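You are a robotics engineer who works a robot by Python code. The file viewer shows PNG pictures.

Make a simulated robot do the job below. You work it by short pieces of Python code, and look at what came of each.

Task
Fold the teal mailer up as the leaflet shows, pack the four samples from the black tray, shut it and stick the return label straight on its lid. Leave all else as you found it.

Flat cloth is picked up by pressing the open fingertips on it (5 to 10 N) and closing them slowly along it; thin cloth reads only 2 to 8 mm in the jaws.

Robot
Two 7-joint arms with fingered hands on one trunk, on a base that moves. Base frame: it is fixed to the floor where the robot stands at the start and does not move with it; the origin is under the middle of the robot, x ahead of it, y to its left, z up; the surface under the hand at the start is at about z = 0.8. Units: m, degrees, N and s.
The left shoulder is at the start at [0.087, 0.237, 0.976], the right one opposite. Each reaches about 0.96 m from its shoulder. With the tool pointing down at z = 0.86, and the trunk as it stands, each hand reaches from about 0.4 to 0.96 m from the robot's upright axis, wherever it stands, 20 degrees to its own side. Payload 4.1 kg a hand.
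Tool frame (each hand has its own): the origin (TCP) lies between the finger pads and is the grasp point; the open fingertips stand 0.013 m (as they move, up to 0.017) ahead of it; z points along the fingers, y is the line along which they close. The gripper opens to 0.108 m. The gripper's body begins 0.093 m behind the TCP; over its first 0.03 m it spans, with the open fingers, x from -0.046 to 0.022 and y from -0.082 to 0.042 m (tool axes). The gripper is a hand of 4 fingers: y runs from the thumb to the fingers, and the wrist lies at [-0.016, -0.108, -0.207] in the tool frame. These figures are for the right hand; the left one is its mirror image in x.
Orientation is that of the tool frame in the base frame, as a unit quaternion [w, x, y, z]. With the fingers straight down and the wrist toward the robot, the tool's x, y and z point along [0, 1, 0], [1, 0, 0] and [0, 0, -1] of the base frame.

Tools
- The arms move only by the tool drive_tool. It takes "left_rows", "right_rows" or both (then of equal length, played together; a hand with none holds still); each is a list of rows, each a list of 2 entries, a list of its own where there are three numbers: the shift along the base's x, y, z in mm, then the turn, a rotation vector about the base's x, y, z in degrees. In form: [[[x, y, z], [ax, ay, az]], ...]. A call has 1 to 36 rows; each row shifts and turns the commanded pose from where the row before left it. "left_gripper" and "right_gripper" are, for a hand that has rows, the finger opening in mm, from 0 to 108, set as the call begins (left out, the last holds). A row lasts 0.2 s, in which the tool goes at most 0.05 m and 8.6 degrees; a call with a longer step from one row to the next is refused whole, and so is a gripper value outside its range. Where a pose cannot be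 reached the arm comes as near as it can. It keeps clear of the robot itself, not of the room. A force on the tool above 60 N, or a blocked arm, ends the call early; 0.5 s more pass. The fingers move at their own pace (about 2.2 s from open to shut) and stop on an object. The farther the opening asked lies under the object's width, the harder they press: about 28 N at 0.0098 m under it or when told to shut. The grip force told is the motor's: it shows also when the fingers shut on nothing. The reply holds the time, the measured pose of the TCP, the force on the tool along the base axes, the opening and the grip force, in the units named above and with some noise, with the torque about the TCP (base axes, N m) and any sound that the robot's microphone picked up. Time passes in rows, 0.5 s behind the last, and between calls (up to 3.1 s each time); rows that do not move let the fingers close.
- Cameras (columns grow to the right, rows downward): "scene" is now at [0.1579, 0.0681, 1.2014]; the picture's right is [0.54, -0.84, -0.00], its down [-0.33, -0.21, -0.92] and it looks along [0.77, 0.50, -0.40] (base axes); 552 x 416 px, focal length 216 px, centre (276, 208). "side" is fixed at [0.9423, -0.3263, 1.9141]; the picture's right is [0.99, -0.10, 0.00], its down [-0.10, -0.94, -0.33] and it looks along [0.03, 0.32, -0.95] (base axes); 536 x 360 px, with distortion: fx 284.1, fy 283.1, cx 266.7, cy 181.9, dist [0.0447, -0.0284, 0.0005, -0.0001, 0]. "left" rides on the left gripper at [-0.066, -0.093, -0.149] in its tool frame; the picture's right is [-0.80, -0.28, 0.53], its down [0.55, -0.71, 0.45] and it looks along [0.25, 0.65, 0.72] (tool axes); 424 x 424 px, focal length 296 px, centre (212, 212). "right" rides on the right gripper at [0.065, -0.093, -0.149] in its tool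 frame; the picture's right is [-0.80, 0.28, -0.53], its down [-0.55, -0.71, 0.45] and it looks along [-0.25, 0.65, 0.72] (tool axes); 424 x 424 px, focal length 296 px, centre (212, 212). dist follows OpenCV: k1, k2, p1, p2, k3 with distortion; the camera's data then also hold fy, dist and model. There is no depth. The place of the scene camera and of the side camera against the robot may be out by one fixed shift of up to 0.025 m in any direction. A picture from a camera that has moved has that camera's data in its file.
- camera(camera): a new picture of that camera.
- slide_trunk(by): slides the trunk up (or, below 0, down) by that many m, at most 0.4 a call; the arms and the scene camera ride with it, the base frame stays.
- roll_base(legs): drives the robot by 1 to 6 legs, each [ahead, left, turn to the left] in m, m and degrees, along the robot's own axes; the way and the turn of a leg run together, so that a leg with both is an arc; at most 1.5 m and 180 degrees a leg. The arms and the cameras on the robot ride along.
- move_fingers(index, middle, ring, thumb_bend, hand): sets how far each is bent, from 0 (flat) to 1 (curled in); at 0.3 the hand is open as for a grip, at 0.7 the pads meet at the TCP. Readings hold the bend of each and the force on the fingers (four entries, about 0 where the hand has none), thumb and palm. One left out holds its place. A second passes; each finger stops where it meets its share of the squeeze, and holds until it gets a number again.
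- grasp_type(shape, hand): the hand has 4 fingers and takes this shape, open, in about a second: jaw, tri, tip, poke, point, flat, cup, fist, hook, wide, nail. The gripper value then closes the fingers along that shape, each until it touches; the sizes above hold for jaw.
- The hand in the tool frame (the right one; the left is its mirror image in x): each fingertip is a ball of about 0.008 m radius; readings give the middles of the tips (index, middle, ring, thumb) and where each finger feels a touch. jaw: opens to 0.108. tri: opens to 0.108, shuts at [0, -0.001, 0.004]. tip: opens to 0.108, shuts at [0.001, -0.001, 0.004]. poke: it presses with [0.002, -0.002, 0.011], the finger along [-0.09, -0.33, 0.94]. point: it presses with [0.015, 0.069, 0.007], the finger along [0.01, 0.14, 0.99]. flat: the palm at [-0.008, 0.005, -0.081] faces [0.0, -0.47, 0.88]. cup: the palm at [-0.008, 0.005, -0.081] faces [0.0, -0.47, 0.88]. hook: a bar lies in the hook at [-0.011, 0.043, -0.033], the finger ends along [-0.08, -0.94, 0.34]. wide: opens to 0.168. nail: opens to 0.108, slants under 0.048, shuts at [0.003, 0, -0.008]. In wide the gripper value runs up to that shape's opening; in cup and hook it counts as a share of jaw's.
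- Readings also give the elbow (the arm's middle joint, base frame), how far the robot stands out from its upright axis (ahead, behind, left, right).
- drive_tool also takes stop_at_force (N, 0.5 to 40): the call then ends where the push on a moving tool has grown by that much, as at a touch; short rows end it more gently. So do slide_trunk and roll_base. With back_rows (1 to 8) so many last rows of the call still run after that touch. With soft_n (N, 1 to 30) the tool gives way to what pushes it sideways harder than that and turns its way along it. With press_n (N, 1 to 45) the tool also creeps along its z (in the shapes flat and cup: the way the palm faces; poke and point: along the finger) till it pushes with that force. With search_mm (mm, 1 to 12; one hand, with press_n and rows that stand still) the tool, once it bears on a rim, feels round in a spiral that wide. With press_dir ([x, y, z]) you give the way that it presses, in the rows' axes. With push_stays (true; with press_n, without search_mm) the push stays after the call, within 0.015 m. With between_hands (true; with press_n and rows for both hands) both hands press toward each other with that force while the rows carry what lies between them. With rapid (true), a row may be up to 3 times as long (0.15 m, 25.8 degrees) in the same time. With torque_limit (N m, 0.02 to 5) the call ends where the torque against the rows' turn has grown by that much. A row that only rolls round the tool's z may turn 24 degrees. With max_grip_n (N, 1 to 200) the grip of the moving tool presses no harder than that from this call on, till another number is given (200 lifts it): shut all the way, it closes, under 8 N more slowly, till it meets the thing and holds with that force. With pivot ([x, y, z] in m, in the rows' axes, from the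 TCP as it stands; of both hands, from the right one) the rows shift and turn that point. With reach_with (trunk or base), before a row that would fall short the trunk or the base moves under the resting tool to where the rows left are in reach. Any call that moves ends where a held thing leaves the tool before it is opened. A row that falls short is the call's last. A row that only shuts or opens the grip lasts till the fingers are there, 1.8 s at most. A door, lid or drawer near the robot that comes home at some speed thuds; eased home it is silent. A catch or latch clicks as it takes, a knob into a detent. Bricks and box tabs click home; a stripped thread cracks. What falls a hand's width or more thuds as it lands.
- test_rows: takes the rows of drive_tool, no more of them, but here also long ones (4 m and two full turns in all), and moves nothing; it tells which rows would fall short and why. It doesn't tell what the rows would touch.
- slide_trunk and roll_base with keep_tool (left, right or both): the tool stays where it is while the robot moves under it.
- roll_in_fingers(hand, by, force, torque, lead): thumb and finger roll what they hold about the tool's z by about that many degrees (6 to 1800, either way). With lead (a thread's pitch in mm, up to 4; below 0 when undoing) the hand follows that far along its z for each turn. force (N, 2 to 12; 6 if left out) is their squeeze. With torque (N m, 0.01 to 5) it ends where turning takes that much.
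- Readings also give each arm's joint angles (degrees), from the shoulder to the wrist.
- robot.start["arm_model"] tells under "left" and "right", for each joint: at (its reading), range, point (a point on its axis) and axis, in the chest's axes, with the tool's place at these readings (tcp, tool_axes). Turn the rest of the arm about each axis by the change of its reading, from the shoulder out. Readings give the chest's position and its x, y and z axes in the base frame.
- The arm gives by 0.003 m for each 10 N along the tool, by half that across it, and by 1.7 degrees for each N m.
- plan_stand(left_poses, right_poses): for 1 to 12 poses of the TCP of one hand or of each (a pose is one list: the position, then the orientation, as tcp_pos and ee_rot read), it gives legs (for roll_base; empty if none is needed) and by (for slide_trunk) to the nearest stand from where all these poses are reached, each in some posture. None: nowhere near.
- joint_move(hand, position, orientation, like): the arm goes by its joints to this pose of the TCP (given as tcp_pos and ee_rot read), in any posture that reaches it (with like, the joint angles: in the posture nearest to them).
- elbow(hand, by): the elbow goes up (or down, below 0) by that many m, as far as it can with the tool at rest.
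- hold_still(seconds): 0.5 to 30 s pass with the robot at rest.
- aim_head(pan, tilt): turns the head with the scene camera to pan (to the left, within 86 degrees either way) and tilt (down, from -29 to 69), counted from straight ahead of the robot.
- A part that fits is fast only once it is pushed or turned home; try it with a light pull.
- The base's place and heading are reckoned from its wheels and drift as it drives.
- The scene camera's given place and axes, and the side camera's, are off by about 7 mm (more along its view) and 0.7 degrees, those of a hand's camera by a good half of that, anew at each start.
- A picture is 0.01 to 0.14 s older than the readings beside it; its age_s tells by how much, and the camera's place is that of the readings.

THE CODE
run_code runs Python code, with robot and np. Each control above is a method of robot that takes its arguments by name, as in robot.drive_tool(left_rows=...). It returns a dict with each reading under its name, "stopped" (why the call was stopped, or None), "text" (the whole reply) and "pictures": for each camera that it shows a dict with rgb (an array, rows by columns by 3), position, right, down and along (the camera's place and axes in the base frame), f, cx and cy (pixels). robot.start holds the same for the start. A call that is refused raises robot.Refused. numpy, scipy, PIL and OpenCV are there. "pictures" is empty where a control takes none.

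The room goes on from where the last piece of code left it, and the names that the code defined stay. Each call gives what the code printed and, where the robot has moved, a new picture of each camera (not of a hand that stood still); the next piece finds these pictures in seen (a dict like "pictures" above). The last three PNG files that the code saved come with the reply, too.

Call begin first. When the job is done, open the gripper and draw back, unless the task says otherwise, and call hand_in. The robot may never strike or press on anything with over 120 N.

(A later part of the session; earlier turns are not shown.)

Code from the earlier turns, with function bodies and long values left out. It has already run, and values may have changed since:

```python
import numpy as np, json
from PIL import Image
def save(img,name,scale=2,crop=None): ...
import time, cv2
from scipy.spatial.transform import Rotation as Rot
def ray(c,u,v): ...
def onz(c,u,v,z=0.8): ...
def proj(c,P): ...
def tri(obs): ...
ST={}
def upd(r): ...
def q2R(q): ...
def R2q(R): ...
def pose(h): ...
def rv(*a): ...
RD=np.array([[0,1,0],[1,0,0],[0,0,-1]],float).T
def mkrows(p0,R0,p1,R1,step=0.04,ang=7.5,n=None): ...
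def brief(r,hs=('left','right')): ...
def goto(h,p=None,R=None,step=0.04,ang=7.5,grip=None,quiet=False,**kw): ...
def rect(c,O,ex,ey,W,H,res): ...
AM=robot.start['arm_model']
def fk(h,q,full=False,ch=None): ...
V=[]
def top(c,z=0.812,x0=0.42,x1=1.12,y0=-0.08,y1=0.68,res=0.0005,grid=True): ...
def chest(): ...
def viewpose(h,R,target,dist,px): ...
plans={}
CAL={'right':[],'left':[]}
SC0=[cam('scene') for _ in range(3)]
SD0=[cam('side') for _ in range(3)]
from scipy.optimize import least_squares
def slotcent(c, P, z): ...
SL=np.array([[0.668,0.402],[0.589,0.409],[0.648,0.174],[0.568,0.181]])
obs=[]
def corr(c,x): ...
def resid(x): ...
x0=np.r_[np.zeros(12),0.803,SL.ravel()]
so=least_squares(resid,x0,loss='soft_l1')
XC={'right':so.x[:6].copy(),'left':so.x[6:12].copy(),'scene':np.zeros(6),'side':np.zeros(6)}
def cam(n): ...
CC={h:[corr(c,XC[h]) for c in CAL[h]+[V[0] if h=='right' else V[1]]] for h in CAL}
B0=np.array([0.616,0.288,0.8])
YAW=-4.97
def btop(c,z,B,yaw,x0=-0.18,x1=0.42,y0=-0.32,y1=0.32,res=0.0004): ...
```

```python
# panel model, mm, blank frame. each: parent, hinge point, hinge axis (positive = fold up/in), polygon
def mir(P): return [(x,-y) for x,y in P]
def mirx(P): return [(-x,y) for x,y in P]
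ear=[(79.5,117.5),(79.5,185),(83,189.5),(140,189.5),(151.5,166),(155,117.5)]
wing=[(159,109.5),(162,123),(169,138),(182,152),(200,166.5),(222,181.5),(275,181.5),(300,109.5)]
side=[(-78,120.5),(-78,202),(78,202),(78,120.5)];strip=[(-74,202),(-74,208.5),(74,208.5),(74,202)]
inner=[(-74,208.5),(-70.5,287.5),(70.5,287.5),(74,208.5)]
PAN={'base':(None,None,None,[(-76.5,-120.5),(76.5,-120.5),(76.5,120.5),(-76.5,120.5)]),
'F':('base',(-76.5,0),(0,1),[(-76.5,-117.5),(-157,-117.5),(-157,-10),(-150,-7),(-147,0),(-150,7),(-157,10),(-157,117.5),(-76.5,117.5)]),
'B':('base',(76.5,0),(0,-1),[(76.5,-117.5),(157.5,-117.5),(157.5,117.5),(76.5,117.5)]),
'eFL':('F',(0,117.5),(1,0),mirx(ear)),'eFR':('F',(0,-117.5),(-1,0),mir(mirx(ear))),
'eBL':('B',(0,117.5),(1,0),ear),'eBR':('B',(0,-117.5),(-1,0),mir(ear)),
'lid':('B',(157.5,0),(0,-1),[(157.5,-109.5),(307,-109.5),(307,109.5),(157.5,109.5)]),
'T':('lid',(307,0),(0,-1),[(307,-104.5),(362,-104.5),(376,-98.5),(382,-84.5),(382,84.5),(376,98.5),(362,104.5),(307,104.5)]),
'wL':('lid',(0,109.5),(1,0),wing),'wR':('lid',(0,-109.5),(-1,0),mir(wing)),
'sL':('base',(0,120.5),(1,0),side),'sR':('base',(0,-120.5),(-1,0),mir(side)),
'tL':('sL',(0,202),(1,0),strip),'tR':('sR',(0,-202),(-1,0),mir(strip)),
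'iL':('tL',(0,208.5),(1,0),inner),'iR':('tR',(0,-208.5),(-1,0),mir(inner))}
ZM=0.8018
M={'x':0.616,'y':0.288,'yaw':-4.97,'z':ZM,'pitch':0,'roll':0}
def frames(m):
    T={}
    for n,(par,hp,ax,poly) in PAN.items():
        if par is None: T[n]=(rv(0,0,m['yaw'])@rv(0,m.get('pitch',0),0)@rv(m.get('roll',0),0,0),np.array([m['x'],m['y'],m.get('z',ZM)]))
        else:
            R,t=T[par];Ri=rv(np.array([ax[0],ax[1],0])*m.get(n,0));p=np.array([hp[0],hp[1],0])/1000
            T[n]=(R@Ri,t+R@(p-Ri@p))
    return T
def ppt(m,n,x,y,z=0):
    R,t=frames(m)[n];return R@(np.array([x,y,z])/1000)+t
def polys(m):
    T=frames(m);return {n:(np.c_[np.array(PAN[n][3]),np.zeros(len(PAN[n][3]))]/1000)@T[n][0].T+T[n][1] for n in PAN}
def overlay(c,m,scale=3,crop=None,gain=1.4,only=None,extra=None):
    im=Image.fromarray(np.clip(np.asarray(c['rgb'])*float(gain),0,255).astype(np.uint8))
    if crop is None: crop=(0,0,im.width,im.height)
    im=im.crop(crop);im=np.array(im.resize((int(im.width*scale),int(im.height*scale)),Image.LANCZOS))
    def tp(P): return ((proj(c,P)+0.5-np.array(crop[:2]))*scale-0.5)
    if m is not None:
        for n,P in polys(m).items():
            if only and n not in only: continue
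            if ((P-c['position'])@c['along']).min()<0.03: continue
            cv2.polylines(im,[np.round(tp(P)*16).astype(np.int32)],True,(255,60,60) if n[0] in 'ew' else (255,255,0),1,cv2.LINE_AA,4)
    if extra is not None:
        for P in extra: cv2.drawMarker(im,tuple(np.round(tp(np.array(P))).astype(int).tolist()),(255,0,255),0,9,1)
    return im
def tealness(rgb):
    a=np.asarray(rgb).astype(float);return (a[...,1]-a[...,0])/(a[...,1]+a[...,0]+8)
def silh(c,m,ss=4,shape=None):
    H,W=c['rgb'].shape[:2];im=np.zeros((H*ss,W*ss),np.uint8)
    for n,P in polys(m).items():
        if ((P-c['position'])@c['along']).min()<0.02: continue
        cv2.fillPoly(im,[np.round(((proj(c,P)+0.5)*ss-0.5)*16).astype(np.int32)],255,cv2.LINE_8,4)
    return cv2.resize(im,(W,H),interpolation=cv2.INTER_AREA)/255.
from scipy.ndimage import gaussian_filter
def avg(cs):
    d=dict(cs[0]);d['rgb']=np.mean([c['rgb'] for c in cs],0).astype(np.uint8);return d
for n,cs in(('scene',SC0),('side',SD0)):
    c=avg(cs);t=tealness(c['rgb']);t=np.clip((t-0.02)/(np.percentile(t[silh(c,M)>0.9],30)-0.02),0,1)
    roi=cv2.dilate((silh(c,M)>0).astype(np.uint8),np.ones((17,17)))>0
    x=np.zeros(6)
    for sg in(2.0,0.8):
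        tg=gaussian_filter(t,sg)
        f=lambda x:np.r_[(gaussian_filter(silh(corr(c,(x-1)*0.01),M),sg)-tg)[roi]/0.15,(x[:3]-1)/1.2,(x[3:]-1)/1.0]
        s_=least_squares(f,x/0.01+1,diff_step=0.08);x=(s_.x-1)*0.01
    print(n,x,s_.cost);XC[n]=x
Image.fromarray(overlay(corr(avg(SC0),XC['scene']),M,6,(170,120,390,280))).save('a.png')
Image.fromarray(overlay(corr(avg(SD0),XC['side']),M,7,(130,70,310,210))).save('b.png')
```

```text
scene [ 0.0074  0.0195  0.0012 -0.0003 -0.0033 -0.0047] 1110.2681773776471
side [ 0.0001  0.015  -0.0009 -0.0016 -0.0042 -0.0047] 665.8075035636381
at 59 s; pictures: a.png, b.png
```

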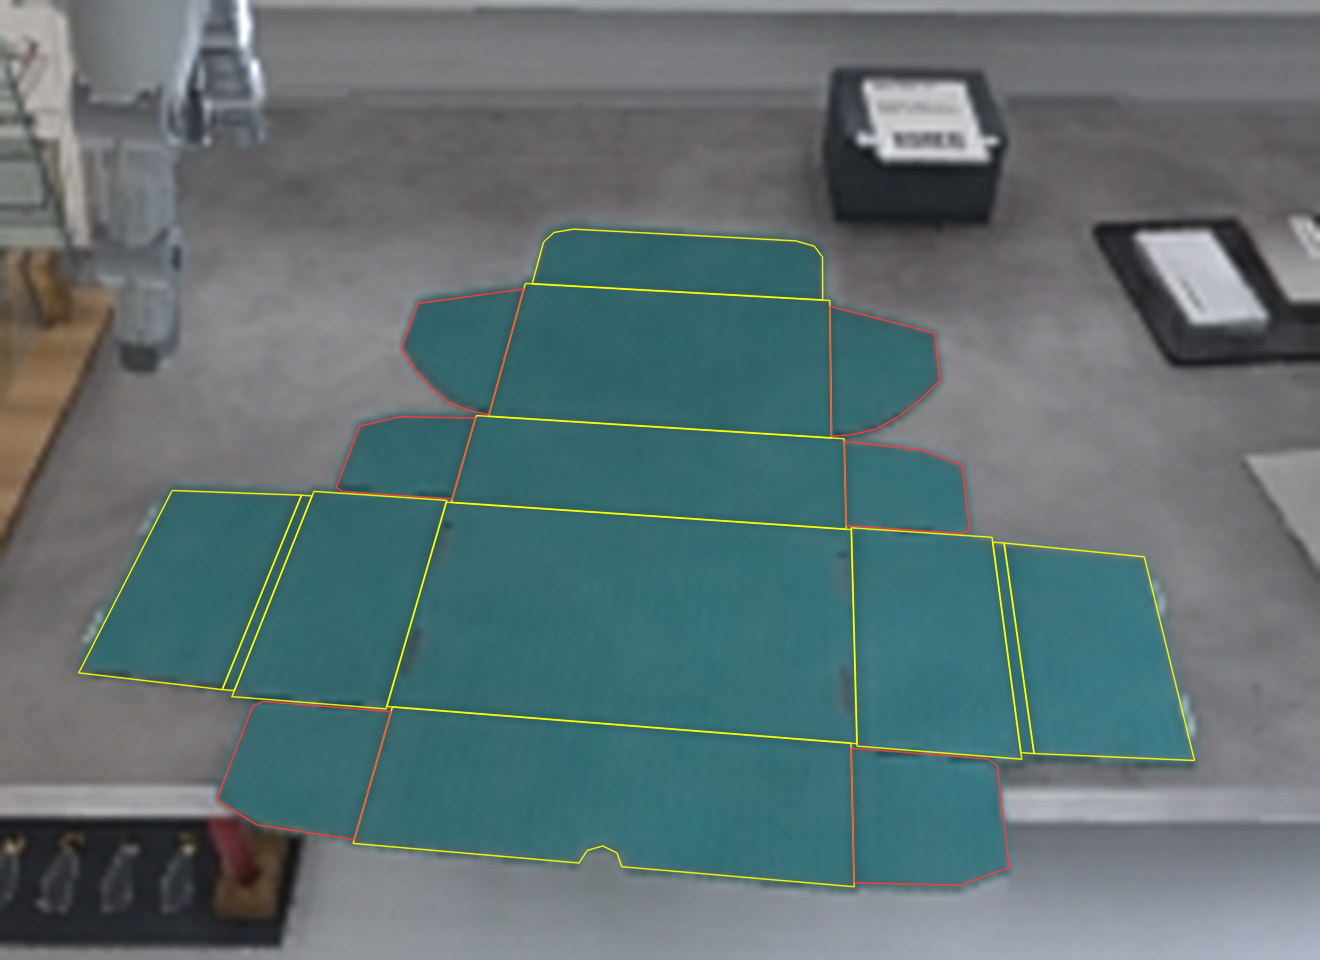

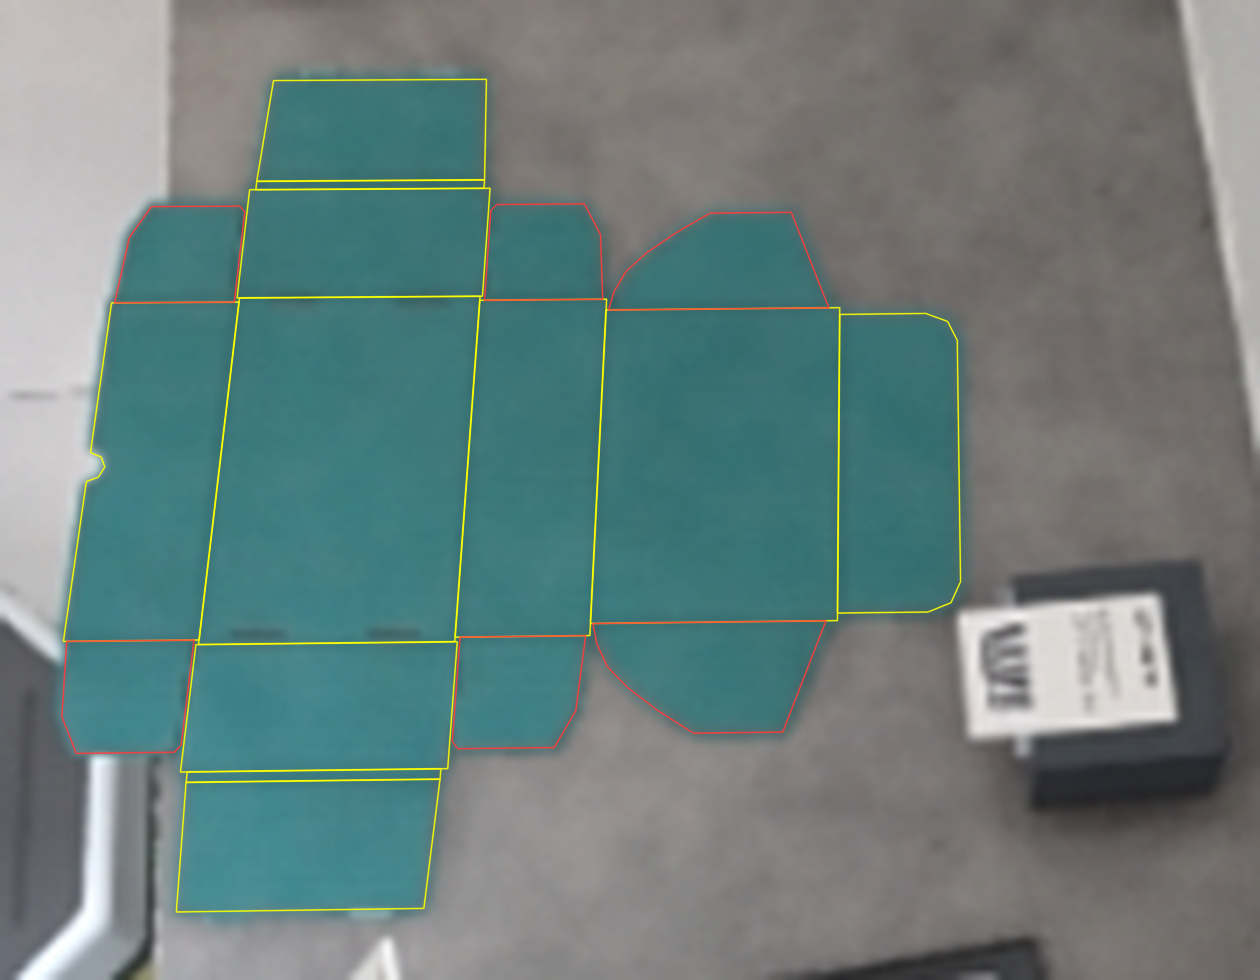

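```python
def goto(h,p=None,R=None,step=0.04,ang=7.5,grip=None,quiet=False,**kw):
    p0,R0=pose(h)
    if p is None:p=p0
    if R is None:R=R0
    rows=mkrows(p0,R0,p,R,step,ang)
    while rows:
        a={h+'_rows':rows[:36]};rows=rows[36:]
        if grip is not None:a[h+'_gripper']=grip
        r=upd(robot.drive_tool(**a,**kw))
        if r['stopped']:break
    p1,R1=pose(h);e=(p1-p)*1000;ea=np.degrees(Rot.from_matrix(R1@R.T).as_rotvec())
    if not quiet or r['stopped'] or np.linalg.norm(e)>8 or np.linalg.norm(ea)>3:
        brief(r,(h,)); print('  err mm',np.round(e,1),'deg',np.round(ea,1),'elbow',ST[h+'_elbow'],'q',ST[h+'_joint angles'])
    return r
print(ST['left_joint angles'],ST['left_elbow'])
Rp=rv(0,0,90)@RD
print(robot.test_rows(right_rows=mkrows(*pose('right'),[0.5,0.31,1.27],Rp))['text'])
goto('right',(0.5,0.31,1.27),Rp)
upd(robot.aim_head(pan=0,tilt=8))
def prof(c,h,xoff=0.0):
    p,R=pose(h);res=0.0006
    im=rect(c,p+R@[xoff,0.14,-0.24],R@[0,-1,0],R@[0,0,1],0.30,0.28,res).copy()
    for y in np.arange(-0.14,0.141,0.02):
        for z in np.arange(-0.24,0.03,0.02):
            cv2.drawMarker(im,(int((0.14-y)/res),int((z+0.24)/res)),(255,255,0) if abs(y)+abs(z)>1e-6 else (0,255,0),0,3,1)
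    for t in ST[h+'_fingertips']:
        uv=proj(c,p+R@np.array(t));d=ray(c,*uv);n=R[:,0];Q=c['position']+d*(((p+R@[xoff,0,0])-c['position'])@n)/(d@n);t2=R.T@(Q-p)
        cv2.circle(im,(int((0.14-t2[1])/res),int((t2[2]+0.24)/res)),int(0.008/res),(255,0,0),1)
    return im
PI={}
for sh in['jaw','poke','point','flat','hook','nail']:
    upd(robot.grasp_type(shape=sh,hand='right'));upd(robot.hold_still(seconds=0.8))
    PI[sh]=prof(cam('scene'),'right');print(sh,ST['right_fingertips'],ST['right_bend'])
a=list(PI.values());Image.fromarray(np.vstack([np.hstack(a[:3]),np.hstack(a[3:])])).save('a.png')
```

```text
[161.2, 51.7, -146.6, 144.1, 76.2, -38.7, 118.3] [0.1999, 0.6243, 1.5518]
right hand would fall short: row 9, 10, 11, 12 (row 9: joint 7 at its end (1 is at the shoulder); short by 0.008 m and 3.0 degrees; another posture of the arm reaches the last pose; with reach_with the robot looks for a place from which the rows are in reach)
right fingertips at the last pose, as now bent (base frame): [[0.489, 0.37, 1.265], [0.508, 0.371, 1.265], [0.526, 0.371, 1.269], [0.505, 0.248, 1.267]]
right p [0.4987 0.2315 1.2362] F [-0.1, -0.7, -0.2] op 0.1077 gf 0.0 ff [0.1, 0.1, 0.0, 0.1, 0.1, 0.0]
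  TXT: right hand out of reach, approached as far as the arm can: row 9 (row 9: joint 7 at its end (1 is at the shoulder); short by 0.008 m and 3.0 degrees) | right joints allow a turn about the tool's z of: [360.0, 0.0]
  err mm [ -1.3 -78.5 -33.8] deg [ -0.1   0.5 -25.2] elbow [0.4434, -0.0968, 1.1994] q [80.6, 42.0, -21.3, 98.7, -88.1, 102.2, -172.3]
jaw [[0.0089, 0.0615, 0.0031], [-0.0097, 0.0613, 0.003], [-0.0276, 0.0622, -0.0001], [-0.0062, -0.0607, 0.0019]] [0.3, 0.3, 0.3, 0.3]
poke [[0.003, 0.0, 0.003], [-0.0107, -0.0043, -0.0499], [-0.0271, -0.0066, -0.0596], [0.0057, -0.0035, -0.044]] [0.71, 0.93, 0.95, 1.0]
point [[0.0149, 0.0667, 0.0001], [-0.0109, -0.0072, -0.0617], [-0.0266, -0.0112, -0.0673], [0.0109, 0.0336, -0.0298]] [0.28, 0.99, 1.0, 0.99]
flat [[0.0128, 0.1043, -0.0269], [-0.0126, 0.1153, -0.0217], [-0.0352, 0.1058, -0.0261], [0.0146, 0.0547, -0.0299]] [0.0, 0.0, 0.0, 0.3]
hook [[0.009, 0.0528, -0.012], [-0.0105, 0.0399, -0.0106], [-0.0306, 0.0342, -0.0175], [0.013, 0.0479, -0.0253]] [0.4, 0.51, 0.57, 0.74]
nail [[0.0006, 0.0603, 0.005], [-0.0089, -0.0037, -0.051], [-0.0274, -0.0067, -0.0597], [-0.0075, -0.0604, 0.0014]] [0.31, 0.93, 0.95, 0.3]
at 75 s; pictures: scene, right, side, a.png
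```

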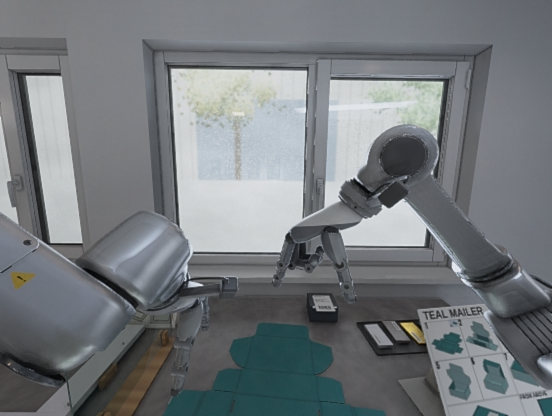

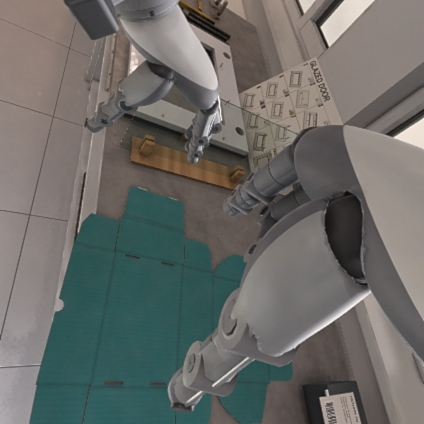

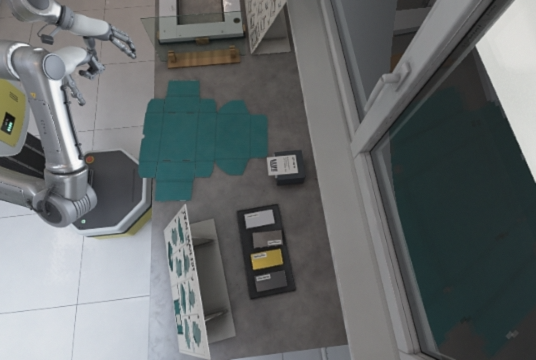

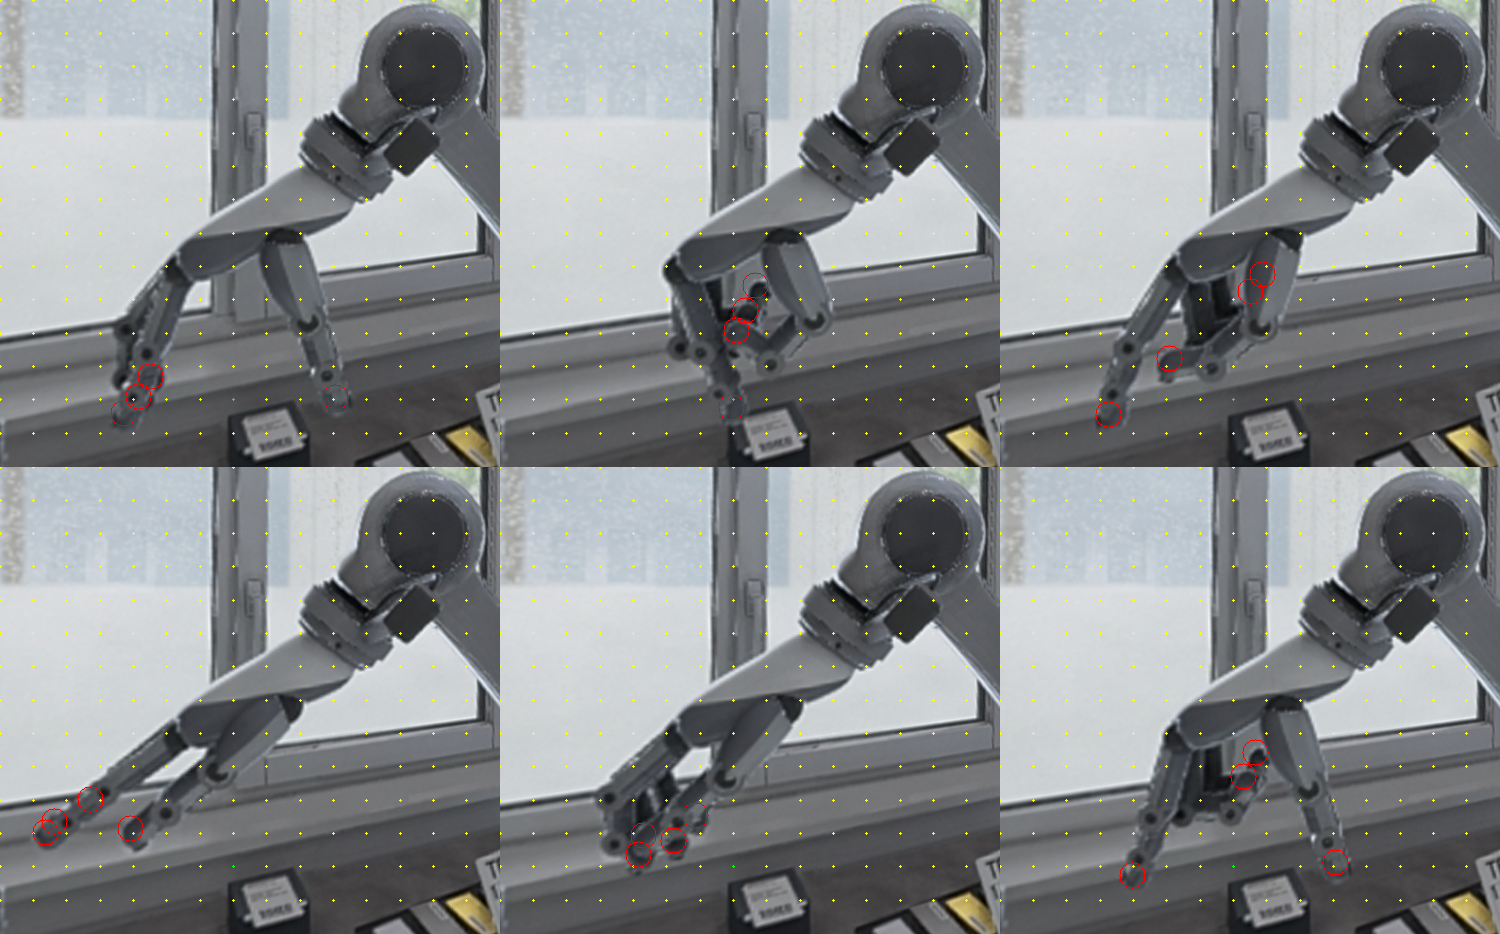

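```python
_AMc={}
for h in AM:
    m=AM[h];ax=np.array(m['axis']);ax/=np.linalg.norm(ax,axis=1)[:,None]
    U,_,Vt=np.linalg.svd(np.array(m['tool_axes']).T)
    Ks=[np.array([[0,-a[2],a[1]],[a[2],0,-a[0]],[-a[1],a[0],0]]) for a in ax]
    _AMc[h]=(ax,np.array(m['point']),np.array(m['at']),np.array(m['tcp']),U@Vt,np.array(m['range']),Ks,[K@K for K in Ks])
I3=np.eye(3)
def fk(h,q,full=False,ch=None):
    ax,pt,at,tcp,Rt,rg,Ks,K2=_AMc[h];R=I3;t=np.zeros(3);pts=np.zeros((7,3));axs=np.zeros((7,3));d=np.radians(np.asarray(q)-at);s=np.sin(d);c_=1-np.cos(d)
    for i in range(7):
        pts[i]=R@pt[i]+t;axs[i]=R@ax[i];R=R@(I3+s[i]*Ks[i]+c_[i]*K2[i]);t=pts[i]-R@pt[i]
    c,A=ch if ch is not None else chest()
    P=c+A@(R@tcp+t);Ro=A@R@Rt
    return (P,Ro,c+pts@A.T,axs@A.T) if full else (P,Ro)
def logR(R):
    w=np.array([R[2,1]-R[1,2],R[0,2]-R[2,0],R[1,0]-R[0,1]])/2;s=np.linalg.norm(w);c=(np.trace(R)-1)/2
    return w*(np.arctan2(s,c)/s) if s>1e-9 else w
def ik(h,p,R,q0,ch=None,it=60,center=0.0):
    rg=_AMc[h][5];q=np.array(q0,float);ch=ch or chest();mid=rg.mean(1);half=(rg[:,1]-rg[:,0])/2
    for k in range(it):
        P,Ro,pts,axs=fk(h,q,True,ch);e=np.r_[p-P,0.3*logR(R@Ro.T)]
        if np.linalg.norm(e)<3e-4 and (center==0 or k>it-10):break
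        J=np.vstack([np.cross(axs,P-pts).T,0.3*axs.T])
        Ji=J.T@np.linalg.inv(J@J.T+2e-4*np.eye(6));dq=Ji@e
        if center and k<=it-10:
            u=(q-mid)/half;dq+=(np.eye(7)-Ji@J)@(-center*u**5)
        n=np.abs(dq).max()
        if n>0.3:dq*=0.3/n
        q=np.clip(q+np.degrees(dq),rg[:,0]+1,rg[:,1]-1)
    P,Ro=fk(h,q,False,ch);return q,np.linalg.norm(np.r_[p-P,0.3*logR(R@Ro.T)])
def margin(h,q):
    rg=_AMc[h][5];return np.minimum(q-rg[:,0],rg[:,1]-q).min()
def drect(P,O,e1,e2):
    d=P-O;a=np.clip(d@e1/(e1@e1),0,1);b=np.clip(d@e2/(e2@e2),0,1);return np.linalg.norm(d-a[:,None]*e1-b[:,None]*e2,axis=1)
OBS={'glass':(np.array([0.545,0.69,0.8]),np.array([0.41,0.005,0]),np.array([0,0,0.25])),
     'rack':(np.array([0.57,0.645,0.82]),np.array([0.35,0,0]),np.array([0,0.08,0])),
     'leaflet':(np.array([0.562,-0.115,0.80]),np.array([0.058,-0.415,0]),np.array([0.15,0.021,0.262])),
     'leaflet2':(np.array([0.97,0.70,0.80]),np.array([0.0,0.45,0]),np.array([0.15,0.0,0.262])),
     'window':(np.array([1.17,-0.7,0.8]),np.array([0,2,0]),np.array([0,0,1.2])),
     'table':(np.array([0.506,-0.7,0.8]),np.array([0.7,0,0]),np.array([0,2.0,0]))}
def armsph(h,q,ch=None):
    P,R,pts,_=fk(h,q,True,ch);sg=1 if h=='right' else -1;S=[]
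    for a,b,r in((pts[1],pts[3],0.065),(pts[3],pts[5],0.055)):
        for u in np.linspace(0,1,9):S.append(np.r_[a+(b-a)*u,r])
    for t,r in(((-0.016,-0.108,-0.207),0.05),((-0.016,-0.07,-0.16),0.042),((-0.014,-0.03,-0.125),0.035),((-0.012,0.015,-0.095),0.034),((0.065,-0.095,-0.155),0.025)):
        S.append(np.r_[P+R@(np.array(t)*[sg,1,1]),r])
    return np.array(S)
def clear(h,q,ch=None):
    S=armsph(h,q,ch);return {k:round(float((drect(S[:,:3],*v)-S[:,3]).min()),3) for k,v in OBS.items()}
rng=np.random.default_rng(0)
def iks(h,p,R,ch=None,n=14):
    rg=_AMc[h][5];out=[]
    for i in range(n):
        q,e=ik(h,np.array(p),R,rg[:,0]+(rg[:,1]-rg[:,0])*(0.15+0.7*rng.random(7)),ch,it=70,center=0.3)
        if e<1e-3 and not any(np.abs(q-o).max()<12 for o in out):out.append(q)
    return sorted(out,key=lambda q:-margin(h,q))
t0=time.time()
for dz in(0,0.12):
  ch=(chest()[0]+[0,0,dz],chest()[1])
  for yaw,pit in((0,0),(45,0),(90,0),(0,-40),(90,-40)):
    for q in iks('right',(0.62,0.2,0.86),rv(0,0,yaw)@rv(0,pit,0)@RD,ch)[:3]:
        print(dz,yaw,pit,np.round(q),round(margin('right',q)),fk('right',q,True,ch)[2][3].round(2))
print(time.time()-t0)
```

```text
0 0 0 [  87.   47.  -92.  103. -128.   64.  -92.] 36 [ 0.44 -0.11  1.21]
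0 0 0 [ 69.  47. -84. 119.  35. -79.  95.] 25 [ 0.42 -0.14  1.11]
0 0 0 [  34.   17.  -36.  113.    8. -102.   49.] 13 [ 0.32 -0.02  0.87]
0 45 0 [ 38.  32. -35. 114.  45. -81.  15.] 30 [ 0.34 -0.11  0.92]
0 45 0 [ 48.  45. -52. 115.  50. -67.  27.] 29 [ 0.36 -0.16  1.  ]
0 45 0 [ 67.  55. -80. 116.  51. -47.  43.] 28 [ 0.39 -0.18  1.12]
0 90 0 [ 79.  51. -95.  80. -47.  44. 111.] 52 [ 0.42 -0.14  1.17]
0 90 0 [ 62.  46. -63.  77. -73.  62. 122.] 50 [ 0.4  -0.15  1.07]
0 90 0 [ 56.  45. -52. 101.  91. -67. -32.] 43 [ 0.39 -0.15  1.05]
0 0 -40 [ 14.  16. -42. 113. -39. -62.  58.] 31 [ 0.19 -0.03  0.81]
0 0 -40 [ 22.  26. -53. 114. -37. -70.  72.] 30 [ 0.24 -0.09  0.84]
0 0 -40 [  28.   33.  -41.  125.  160.   76. -120.] 4 [ 0.28 -0.12  0.88]
0 90 -40 [ 53.  51. -76.  76. -10.  50.  68.] 65 [ 0.36 -0.19  1.04]
0 90 -40 [ 43.  45. -55.  72. -33.  57.  81.] 58 [ 0.34 -0.17  0.98]
0 90 -40 [ 32.  30. -14.  90. 107. -74. -62.] 41 [ 0.31 -0.11  0.9 ]
0.12 0 0 [ 49.  39. -77. 107.  19. -76.  87.] 37 [ 0.37 -0.12  1.1 ]
0.12 0 0 [ 27.  19. -43. 103.   3. -85.  53.] 30 [ 0.28 -0.04  0.97]
0.12 0 0 [  79.   40.  -99.   95. -139.   58.  -85.] 25 [ 0.45 -0.08  1.26]
0.12 45 0 [ 32.  31. -44. 104.  38. -66.  12.] 40 [ 0.3  -0.11  1.01]
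0.12 45 0 [ 64.  49. -94. 105.  35. -34.  53.] 39 [ 0.4  -0.16  1.2 ]
0.12 45 0 [ 41.  41. -60. 105.  41. -55.  25.] 39 [ 0.33 -0.15  1.07]
0.12 90 0 [ 63.  43. -85.  69. -56.  45. 106.] 62 [ 0.41 -0.13  1.18]
0.12 90 0 [ 52.  39. -61.  67. -78.  58. 112.] 57 [ 0.39 -0.12  1.12]
0.12 90 0 [ 53.  42. -63.  92.  90. -55. -41.] 52 [ 0.39 -0.13  1.14]
0.12 0 -40 [  7.  14. -41.  95. -55. -46.  76.] 37 [ 0.15 -0.02  0.91]
0.12 0 -40 [  21.   30.  -48.  112.  147.   64. -109.] 17 [ 0.24 -0.11  0.97]
0.12 0 -40 [  95.    5. -144.  101. -163.   92.  -15.] 1 [0.46 0.15 1.28]
0.12 90 -40 [ 49.  41. -82.  60.  -4.  57.  54.] 58 [ 0.36 -0.14  1.1 ]
0.12 90 -40 [ 42.  38. -66.  56. -22.  61.  63.] 54 [ 0.34 -0.13  1.07]
0.12 90 -40 [ 38.  33. -52.  53. -37.  65.  69.] 50 [ 0.33 -0.11  1.04]
3.04537034034729
at 75 s; pictures: none, as the robot has not moved
```

```python
upd(robot.grasp_type(shape='jaw',hand='right'))
upd(robot.slide_trunk(by=0.10))
upd(robot.aim_head(pan=0,tilt=50))
def jm(h,p,R,seed):
    q,e=ik(h,np.array(p,float),R,seed,it=70,center=0.05)
    print('plan',np.round(q),round(e,4),margin(h,q),clear(h,q))
    r=upd(robot.joint_move(hand=h,position=[float(v) for v in p],orientation=R2q(R),like=[float(v) for v in q]));brief(r,(h,));print(ST[h+'_joint angles'],ST[h+'_elbow']);return r
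def RY(h,yaw=0,pit=0,roll=0):
    sg=1 if h=='right' else -1
    return rv(0,0,yaw*sg)@rv(0,pit,0)@rv(roll*sg,0,0)@RD
jm('right',(0.55,0.02,1.22),RY('right',15),[49,45,-60,110,40,-75,55])
jm('left',(0.55,0.50,1.22),RY('left',15),[49,45,-60,110,40,-75,55])
```

```text
plan [ 63.  83. -38. 135.  79. -79.  55.] 0.0 9.104294540283291 {'glass': 0.693, 'rack': 0.769, 'leaflet': 0.276, 'leaflet2': 0.882, 'window': 0.568, 'table': 0.481}
right p [0.5502 0.0181 1.2199] F [-0.2, 0.8, -0.4] op 0.1045 gf 0.1 ff [0.0, 0.0, 0.0, 0.0, 0.1, 0.0]
[62.1, 83.0, -36.7, 135.4, 78.8, -79.0, 54.6] [0.2548, -0.2891, 1.3204]
plan [ 71.  75. -45. 136.  75. -82.  62.] 0.0 8.060165072437343 {'glass': 0.288, 'rack': 0.48, 'leaflet': 0.635, 'leaflet2': 0.601, 'window': 0.568, 'table': 0.481}
left p [0.5504 0.5001 1.2196] F [0.1, -0.6, 0.0] op 0.1079 gf 0.0 ff [0.0, 0.1, 0.1, 0.0, 0.0, 0.0]
[72.4, 75.4, -44.9, 136.0, 76.7, -83.2, 62.6] [0.301, 0.8376, 1.3244]
at 89 s; pictures: scene, right, left, side
```

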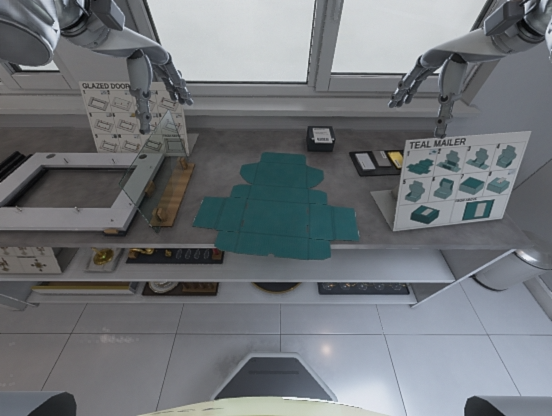

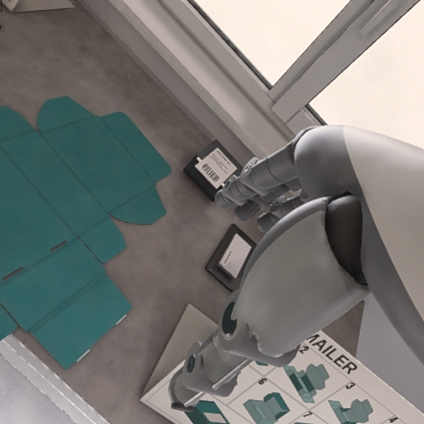

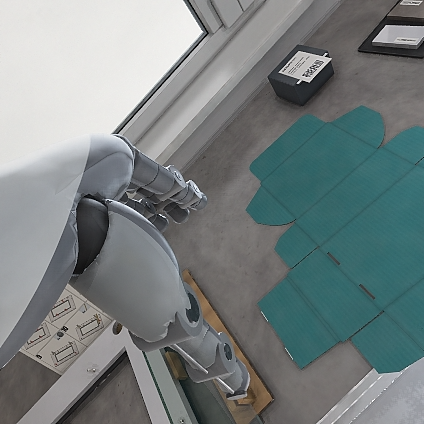

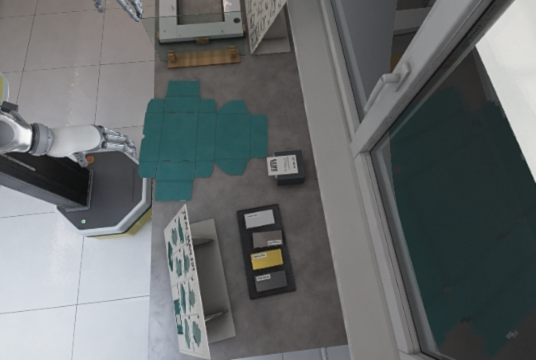

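```python
def tips(h):
    p,R=pose(h);return p+np.array(ST[h+'_fingertips'])@R.T
def pred(h,p,R,n=10):
    # predict joints and clearances along a straight move
    p0,R0=pose(h);q=np.array(ST[h+'_joint angles']);w=logR(R@R0.T);cm={};mm=999
    for u in np.linspace(0,1,n+1)[1:]:
        q,e=ik(h,p0+(np.array(p)-p0)*u,Rot.from_rotvec(w*u).as_matrix()@R0,q)
        mm=min(mm,margin(h,q))
        for k,v in clear(h,q).items():cm[k]=min(cm.get(k,9),v)
    print(h,'pred q',np.round(q),'err',round(e,4),'margin',round(mm),cm)
def test(h,p,R):
    pred(h,p,R);print('  ',robot.test_rows(**{h+'_rows':mkrows(*pose(h),p,R)[:36]})['text'].split('\n')[0])
def status(h): print(h,'q',ST[h+'_joint angles'],'elb',ST[h+'_elbow'],clear(h,ST[h+'_joint angles']))
pin=ppt(M,'base',35,0);Rl=rv(0,0,M['yaw'])@RY('left',85)
test('left',[pin[0],0.36,1.05],Rl)
goto('left',[pin[0],0.36,1.05],Rl);status('left')
test('left',[pin[0],pin[1],0.84],Rl)
goto('left',[pin[0],pin[1],0.84],Rl);status('left')
r=goto('left',[pin[0],pin[1],0.80],Rl,step=0.002,stop_at_force=2)
r=upd(robot.hold_still(seconds=1));brief(r,('left',));print(tips('left'));print(r['text'])
```

```text
left pred q [ 68.  45. -53.  95. 100. -70. -32.] err 0.0 margin 10 {'glass': 0.135, 'rack': 0.356, 'leaflet': 0.415, 'leaflet2': 0.487, 'window': 0.448, 'table': 0.311}
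   every row is in reach
left p [0.6487 0.3606 1.052 ] F [0.3, -0.2, 0.2] op 0.1079 gf 0.0 ff [0.1, 0.0, 0.0, 0.0, 0.1, 0.0]
  TXT: left joints allow a turn about the tool's z of: [150.0, -180.0]
  err mm [-2.2  0.6  2. ] deg [0.1 0.2 0.1] elbow [0.4193, 0.7083, 1.2096] q [67.8, 44.7, -51.8, 96.3, 98.9, -70.9, -30.5]
left q [67.8, 44.7, -51.8, 96.3, 98.9, -70.9, -30.5] elb [0.4193, 0.7083, 1.2096] {'glass': 0.135, 'rack': 0.354, 'leaflet': 0.417, 'leaflet2': 0.493, 'window': 0.454, 'table': 0.314}
left pred q [ 58.  28. -62.  79.  86. -57. -40.] err 0.0 margin 45 {'glass': 0.083, 'rack': 0.234, 'leaflet': 0.339, 'leaflet2': 0.438, 'window': 0.448, 'table': 0.101}
   every row is in reach
left p [0.6523 0.2845 0.8363] F [0.2, -0.2, 0.5] op 0.1079 gf 0.1 ff [0.0, 0.0, 0.0, 0.0, 0.1, 0.0]
  TXT: left joints allow a turn about the tool's z of: [50.0, -180.0]
  err mm [ 1.4 -0.5 -3.7] deg [-0.3 -0.3  0.1] elbow [0.4117, 0.6241, 1.1002] q [57.3, 27.6, -62.3, 79.5, 85.5, -56.2, -39.8]
left q [57.3, 27.6, -62.3, 79.5, 85.5, -56.2, -39.8] elb [0.4117, 0.6241, 1.1002] {'glass': 0.09, 'rack': 0.235, 'leaflet': 0.339, 'leaflet2': 0.439, 'window': 0.45, 'table': 0.101}
STOPPED: stopped in row 14 (left hand): the force on the tool changed by as much as was asked; the commanded pose now lies on the row's line, as far along as the tool got
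left p [0.652  0.2849 0.8164] F [-0.3, 0.0, 0.7] op 0.1079 gf 0.1 ff [0.0, 0.5, 0.0, 0.1, 0.1, 0.0]
  TXT: left joints allow a turn about the tool's z of: [50.0, -170.0] | stopped in row 14 (left hand): the force on the tool changed by as much as was asked; the commanded pose now lies on the row's line, as far along as the tool got
  err mm [ 1.1 -0.1 16.4] deg [0.1 0.  0.1] elbow [0.4082, 0.6154, 1.0943] q [56.3, 26.0, -62.6, 76.5, 85.5, -55.7, -42.1]
left p [0.65  0.285 0.815] F [-0.4, -0.2, 0.1] op 0.1076 gf 0.0 ff [0.0, 0.4, 0.0, 0.0, 0.0, 0.0]
[[0.6404 0.2246 0.8113]
 [0.66   0.222  0.8107]
 [0.6781 0.2236 0.8154]
 [0.6573 0.3458 0.8133]]
time: 98.0
left_tcp_pos: [0.65, 0.285, 0.815]
left_ee_rot: [-0.001, 1.0, 0.0, 0.0]
left_contact_force: [-0.4, -0.2, 0.1]
left_mean force: [-0.09, 0.27, 0.32]
left_torque: [-0.02, -0.03, -0.02]
left_opening: 0.1076
left_gripper_force: 0.0
left_shape: jaw
left_bend: [0.3, 0.3, 0.3, 0.3]
left_finger forces: [0.0, 0.4, 0.0, 0.0, 0.0, 0.0]
left_fingertips: [[-0.0096, 0.0604, 0.0036], [0.01, 0.063, 0.0042], [0.0281, 0.0614, -0.0005], [0.0073, -0.0608, 0.0018]]
left_touch: [-, [0.014, 0.064, 0.013], -, -]
left_joint angles: [56.3, 26.1, -62.7, 76.8, 85.3, -55.7, -41.9]
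left_elbow: [0.4079, 0.6174, 1.0916]
right_tcp_pos: [0.5513, 0.0194, 1.2216]
right_ee_rot: [-0.001, 0.607, 0.794, 0.001]
right_contact_force: [0.4, 0.1, -0.8]
right_mean force: [-0.06, -0.17, -0.02]
right_torque: [0.03, -0.01, -0.05]
right_opening: 0.1045
right_gripper_force: 0.2
right_shape: jaw
right_bend: [0.31, 0.3, 0.3, 0.31]
right_finger forces: [0.0, 0.0, 0.0, 0.1, 0.0, 0.1]
right_fingertips: [[0.0087, 0.0608, 0.0046], [-0.0084, 0.062, 0.0053], [-0.0277, 0.0617, 0.0003], [-0.0075, -0.0604, 0.0014]]
right_joint angles: [62.4, 83.2, -36.5, 135.5, 79.2, -79.1, 54.7]
right_elbow: [0.2554, -0.2903, 1.3215]
trunk travel left (down, up): [-0.772, 0.168]
robot x, y, heading: [-0.002, 0.2875, 0.4]
stands out: [0.721, 0.289, 0.402, 0.65]
chest position: [0.0032, 0.2871, 1.2652]
chest axes: [[1.0, 0.0057, -0.0041], [-0.0057, 1.0, 0.0012], [0.0041, -0.0012, 1.0]]
head pan, tilt: [-0.1, 50.1]
at 98 s; pictures: scene, left, side
```

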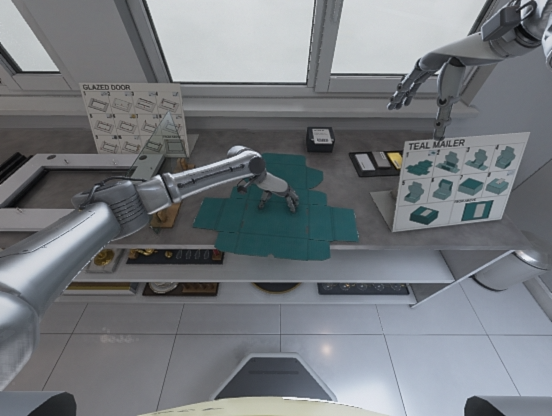

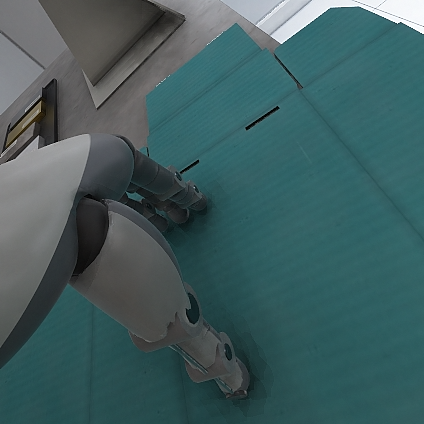

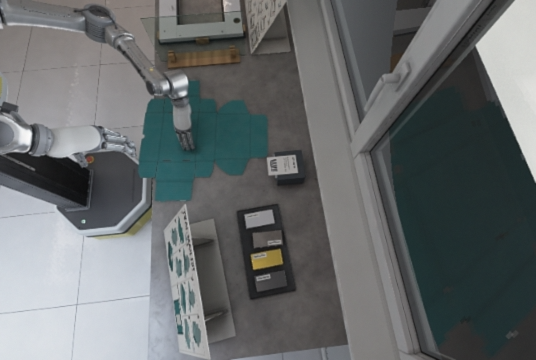

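```python
Z=[[0,0,0],[0,0,0]]
r=upd(robot.drive_tool(left_rows=[Z]*8,press_n=6));brief(r,('left',));print(ST['left_touch'] if 'left_touch' in r else '')
r=upd(robot.drive_tool(left_rows=[[[0,-2.5,0],[0,0,0.5]]]*10+[Z]*2,press_n=6,push_stays=True));brief(r,('left',));print(r['text'].split('right_tcp')[0])
def fit(m,cs,keys,prior=None,sgs=(2.5,1.0),verbose=True,masks=None):
    # silhouette fit: teal must be inside the model; model must be teal or hidden by the robot (grey, ignored by masks)
    m=dict(m);sc={k:(0.002 if k in('x','y','z') else 1.0 if k in('yaw','pitch','roll') else 2.0) for k in keys}
    data=[]
    for i,c in enumerate(cs):
        t=tealness(c['rgb']);hi=np.percentile(t[t>0.12],40);t=np.clip((t-0.04)/(hi*0.8-0.04),0,1)
        roi=cv2.dilate((silh(c,m)>0).astype(np.uint8),np.ones((41,41)))>0
        roi&=~robotmask(c)
        data.append((c,t,roi))
    x0=np.array([m.get(k,0)/sc[k] for k in keys]);x=x0.copy()
    for sg in sgs:
        tg=[gaussian_filter(t,sg) for c,t,roi in data]
        def f(x):
            mm=dict(m);mm.update({k:x[i]*sc[k] for i,k in enumerate(keys)})
            return np.concatenate([(gaussian_filter(silh(c,mm,3),sg)-g)[roi] for (c,t,roi),g in zip(data,tg)]+[(x-x0)*0.05])
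        for it in range(12):
            r0=f(x);J=np.array([(f(x+np.eye(len(x))[i]*0.5)-f(x-np.eye(len(x))[i]*0.5)) for i in range(len(x))]).T
            w=1/np.sqrt(1+(r0/0.5)**2);dx=-np.linalg.solve((J.T*w)@J+0.02*np.eye(len(x)),(J.T*w)@r0);dx=np.clip(dx,-4,4);x=x+dx
            if np.abs(dx).max()<0.08:break
    m.update({k:float(x[i]*sc[k]) for i,k in enumerate(keys)})
    if verbose:print({k:round(m[k],4 if k in 'xyz' else 1) for k in keys},'cost',round(float((f(x)**2).sum()),1))
    return m
def handsph(h):
    p,R=pose(h);sg=1 if h=='right' else -1;T=np.array(ST[h+'_fingertips']);S=[]
    bases=np.array([(0.011,0.037,-0.083),(-0.011,0.042,-0.08),(-0.033,0.037,-0.083),(0.008,-0.03,-0.1)])*[sg,1,1]
    for b,t in zip(bases,T):
        for u in np.linspace(0,1,7):S.append(np.r_[p+R@(b+(t-b)*u),0.012+0.016*np.sin(np.pi*u)+0.008*(1-u)])
    return np.array(S)
def robotmask(c):
    H,W=c['rgb'].shape[:2];im=np.zeros((H,W),np.uint8)
    for h in('left','right'):
        A=armsph(h,ST[h+'_joint angles']);A=np.vstack([A,(A[1:-1]+A[:-2])/2])
        for s_ in np.vstack([A,handsph(h)]):
            d=(s_[:3]-c['position'])@c['along']
            if d<max(0.03,s_[3]*1.05):continue
            uv=proj(c,s_[:3])
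            if np.abs(uv).max()>3000:continue
            k=np.linalg.norm(s_[:3]-c['position'])/d
            cv2.circle(im,(int(uv[0]),int(uv[1])),int(c['f']*s_[3]/d*k*1.1+2),1,-1)
    if H==424:
        hm=HM['left'] if np.linalg.norm(c['position']-pose('left')[0])<np.linalg.norm(c['position']-pose('right')[0]) and abs(np.linalg.norm(c['position']-pose('left')[0])-0.187)<0.012 else HM['right']
        im|=hm
    return im>0
hm=np.zeros((424,424),np.uint8);cv2.fillPoly(hm,[np.array([(424,115),(295,115),(205,190),(230,285),(160,385),(170,424),(424,424)])],1)
HM={'right':hm,'left':hm[:,::-1].copy()}
M.update(y=0.262,yaw=0)
cs=[cam('scene'),cam('side'),cam('right')]
M=fit(M,cs,['x','y','yaw'])
Image.fromarray(overlay(cs[0],M,5,(160,120,400,290))).save('a.png')
Image.fromarray(overlay(cam('left'),M,2)).save('b.png')
```

```text
left p [0.6515 0.2833 0.8152] F [-2.3, 1.8, 6.3] op 0.1067 gf 0.0 ff [0.1, 7.2, 0.0, 0.0, 0.0, 0.1]
  TXT: left joints allow a turn about the tool's z of: [50.0, -170.0]
[None, [0.0105, 0.0641, 0.0119], None, None]
left p [0.6512 0.26   0.8152] F [-0.3, 3.1, 7.2] op 0.1052 gf 0.0 ff [0.1, 7.0, 0.1, 0.1, 0.1, 0.0]
  TXT: left joints allow a turn about the tool's z of: [50.0, -150.0]
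time: 102.5
left_tcp_pos: [0.6512, 0.26, 0.8152]
left_ee_rot: [0.007, 0.999, 0.044, 0.003]
left_contact_force: [-0.3, 3.1, 7.2]
left_mean force: [-0.77, 2.83, 7.03]
left_still pressing with: 6
left_torque: [-0.36, -0.1, 0.03]
left_opening: 0.1052
left_gripper_force: 0.0
left_shape: jaw
left_bend: [0.3, 0.31, 0.3, 0.31]
left_finger forces: [0.1, 7.0, 0.1, 0.1, 0.1, 0.0]
left_fingertips: [[-0.0096, 0.0604, 0.0036], [0.0104, 0.0602, 0.004], [0.0281, 0.0614, -0.0005], [0.0073, -0.0608, 0.0018]]
left_touch: [-, [0.0101, 0.0626, 0.0133], -, -]
left_joint angles: [55.7, 24.2, -63.4, 77.6, 79.8, -52.2, -33.6]
left_elbow: [0.4111, 0.6063, 1.0871]

{'x': 0.6167, 'y': 0.2878, 'yaw': -5.2} cost 73.2
at 103 s; pictures: scene, left, side, a.png, b.png
```

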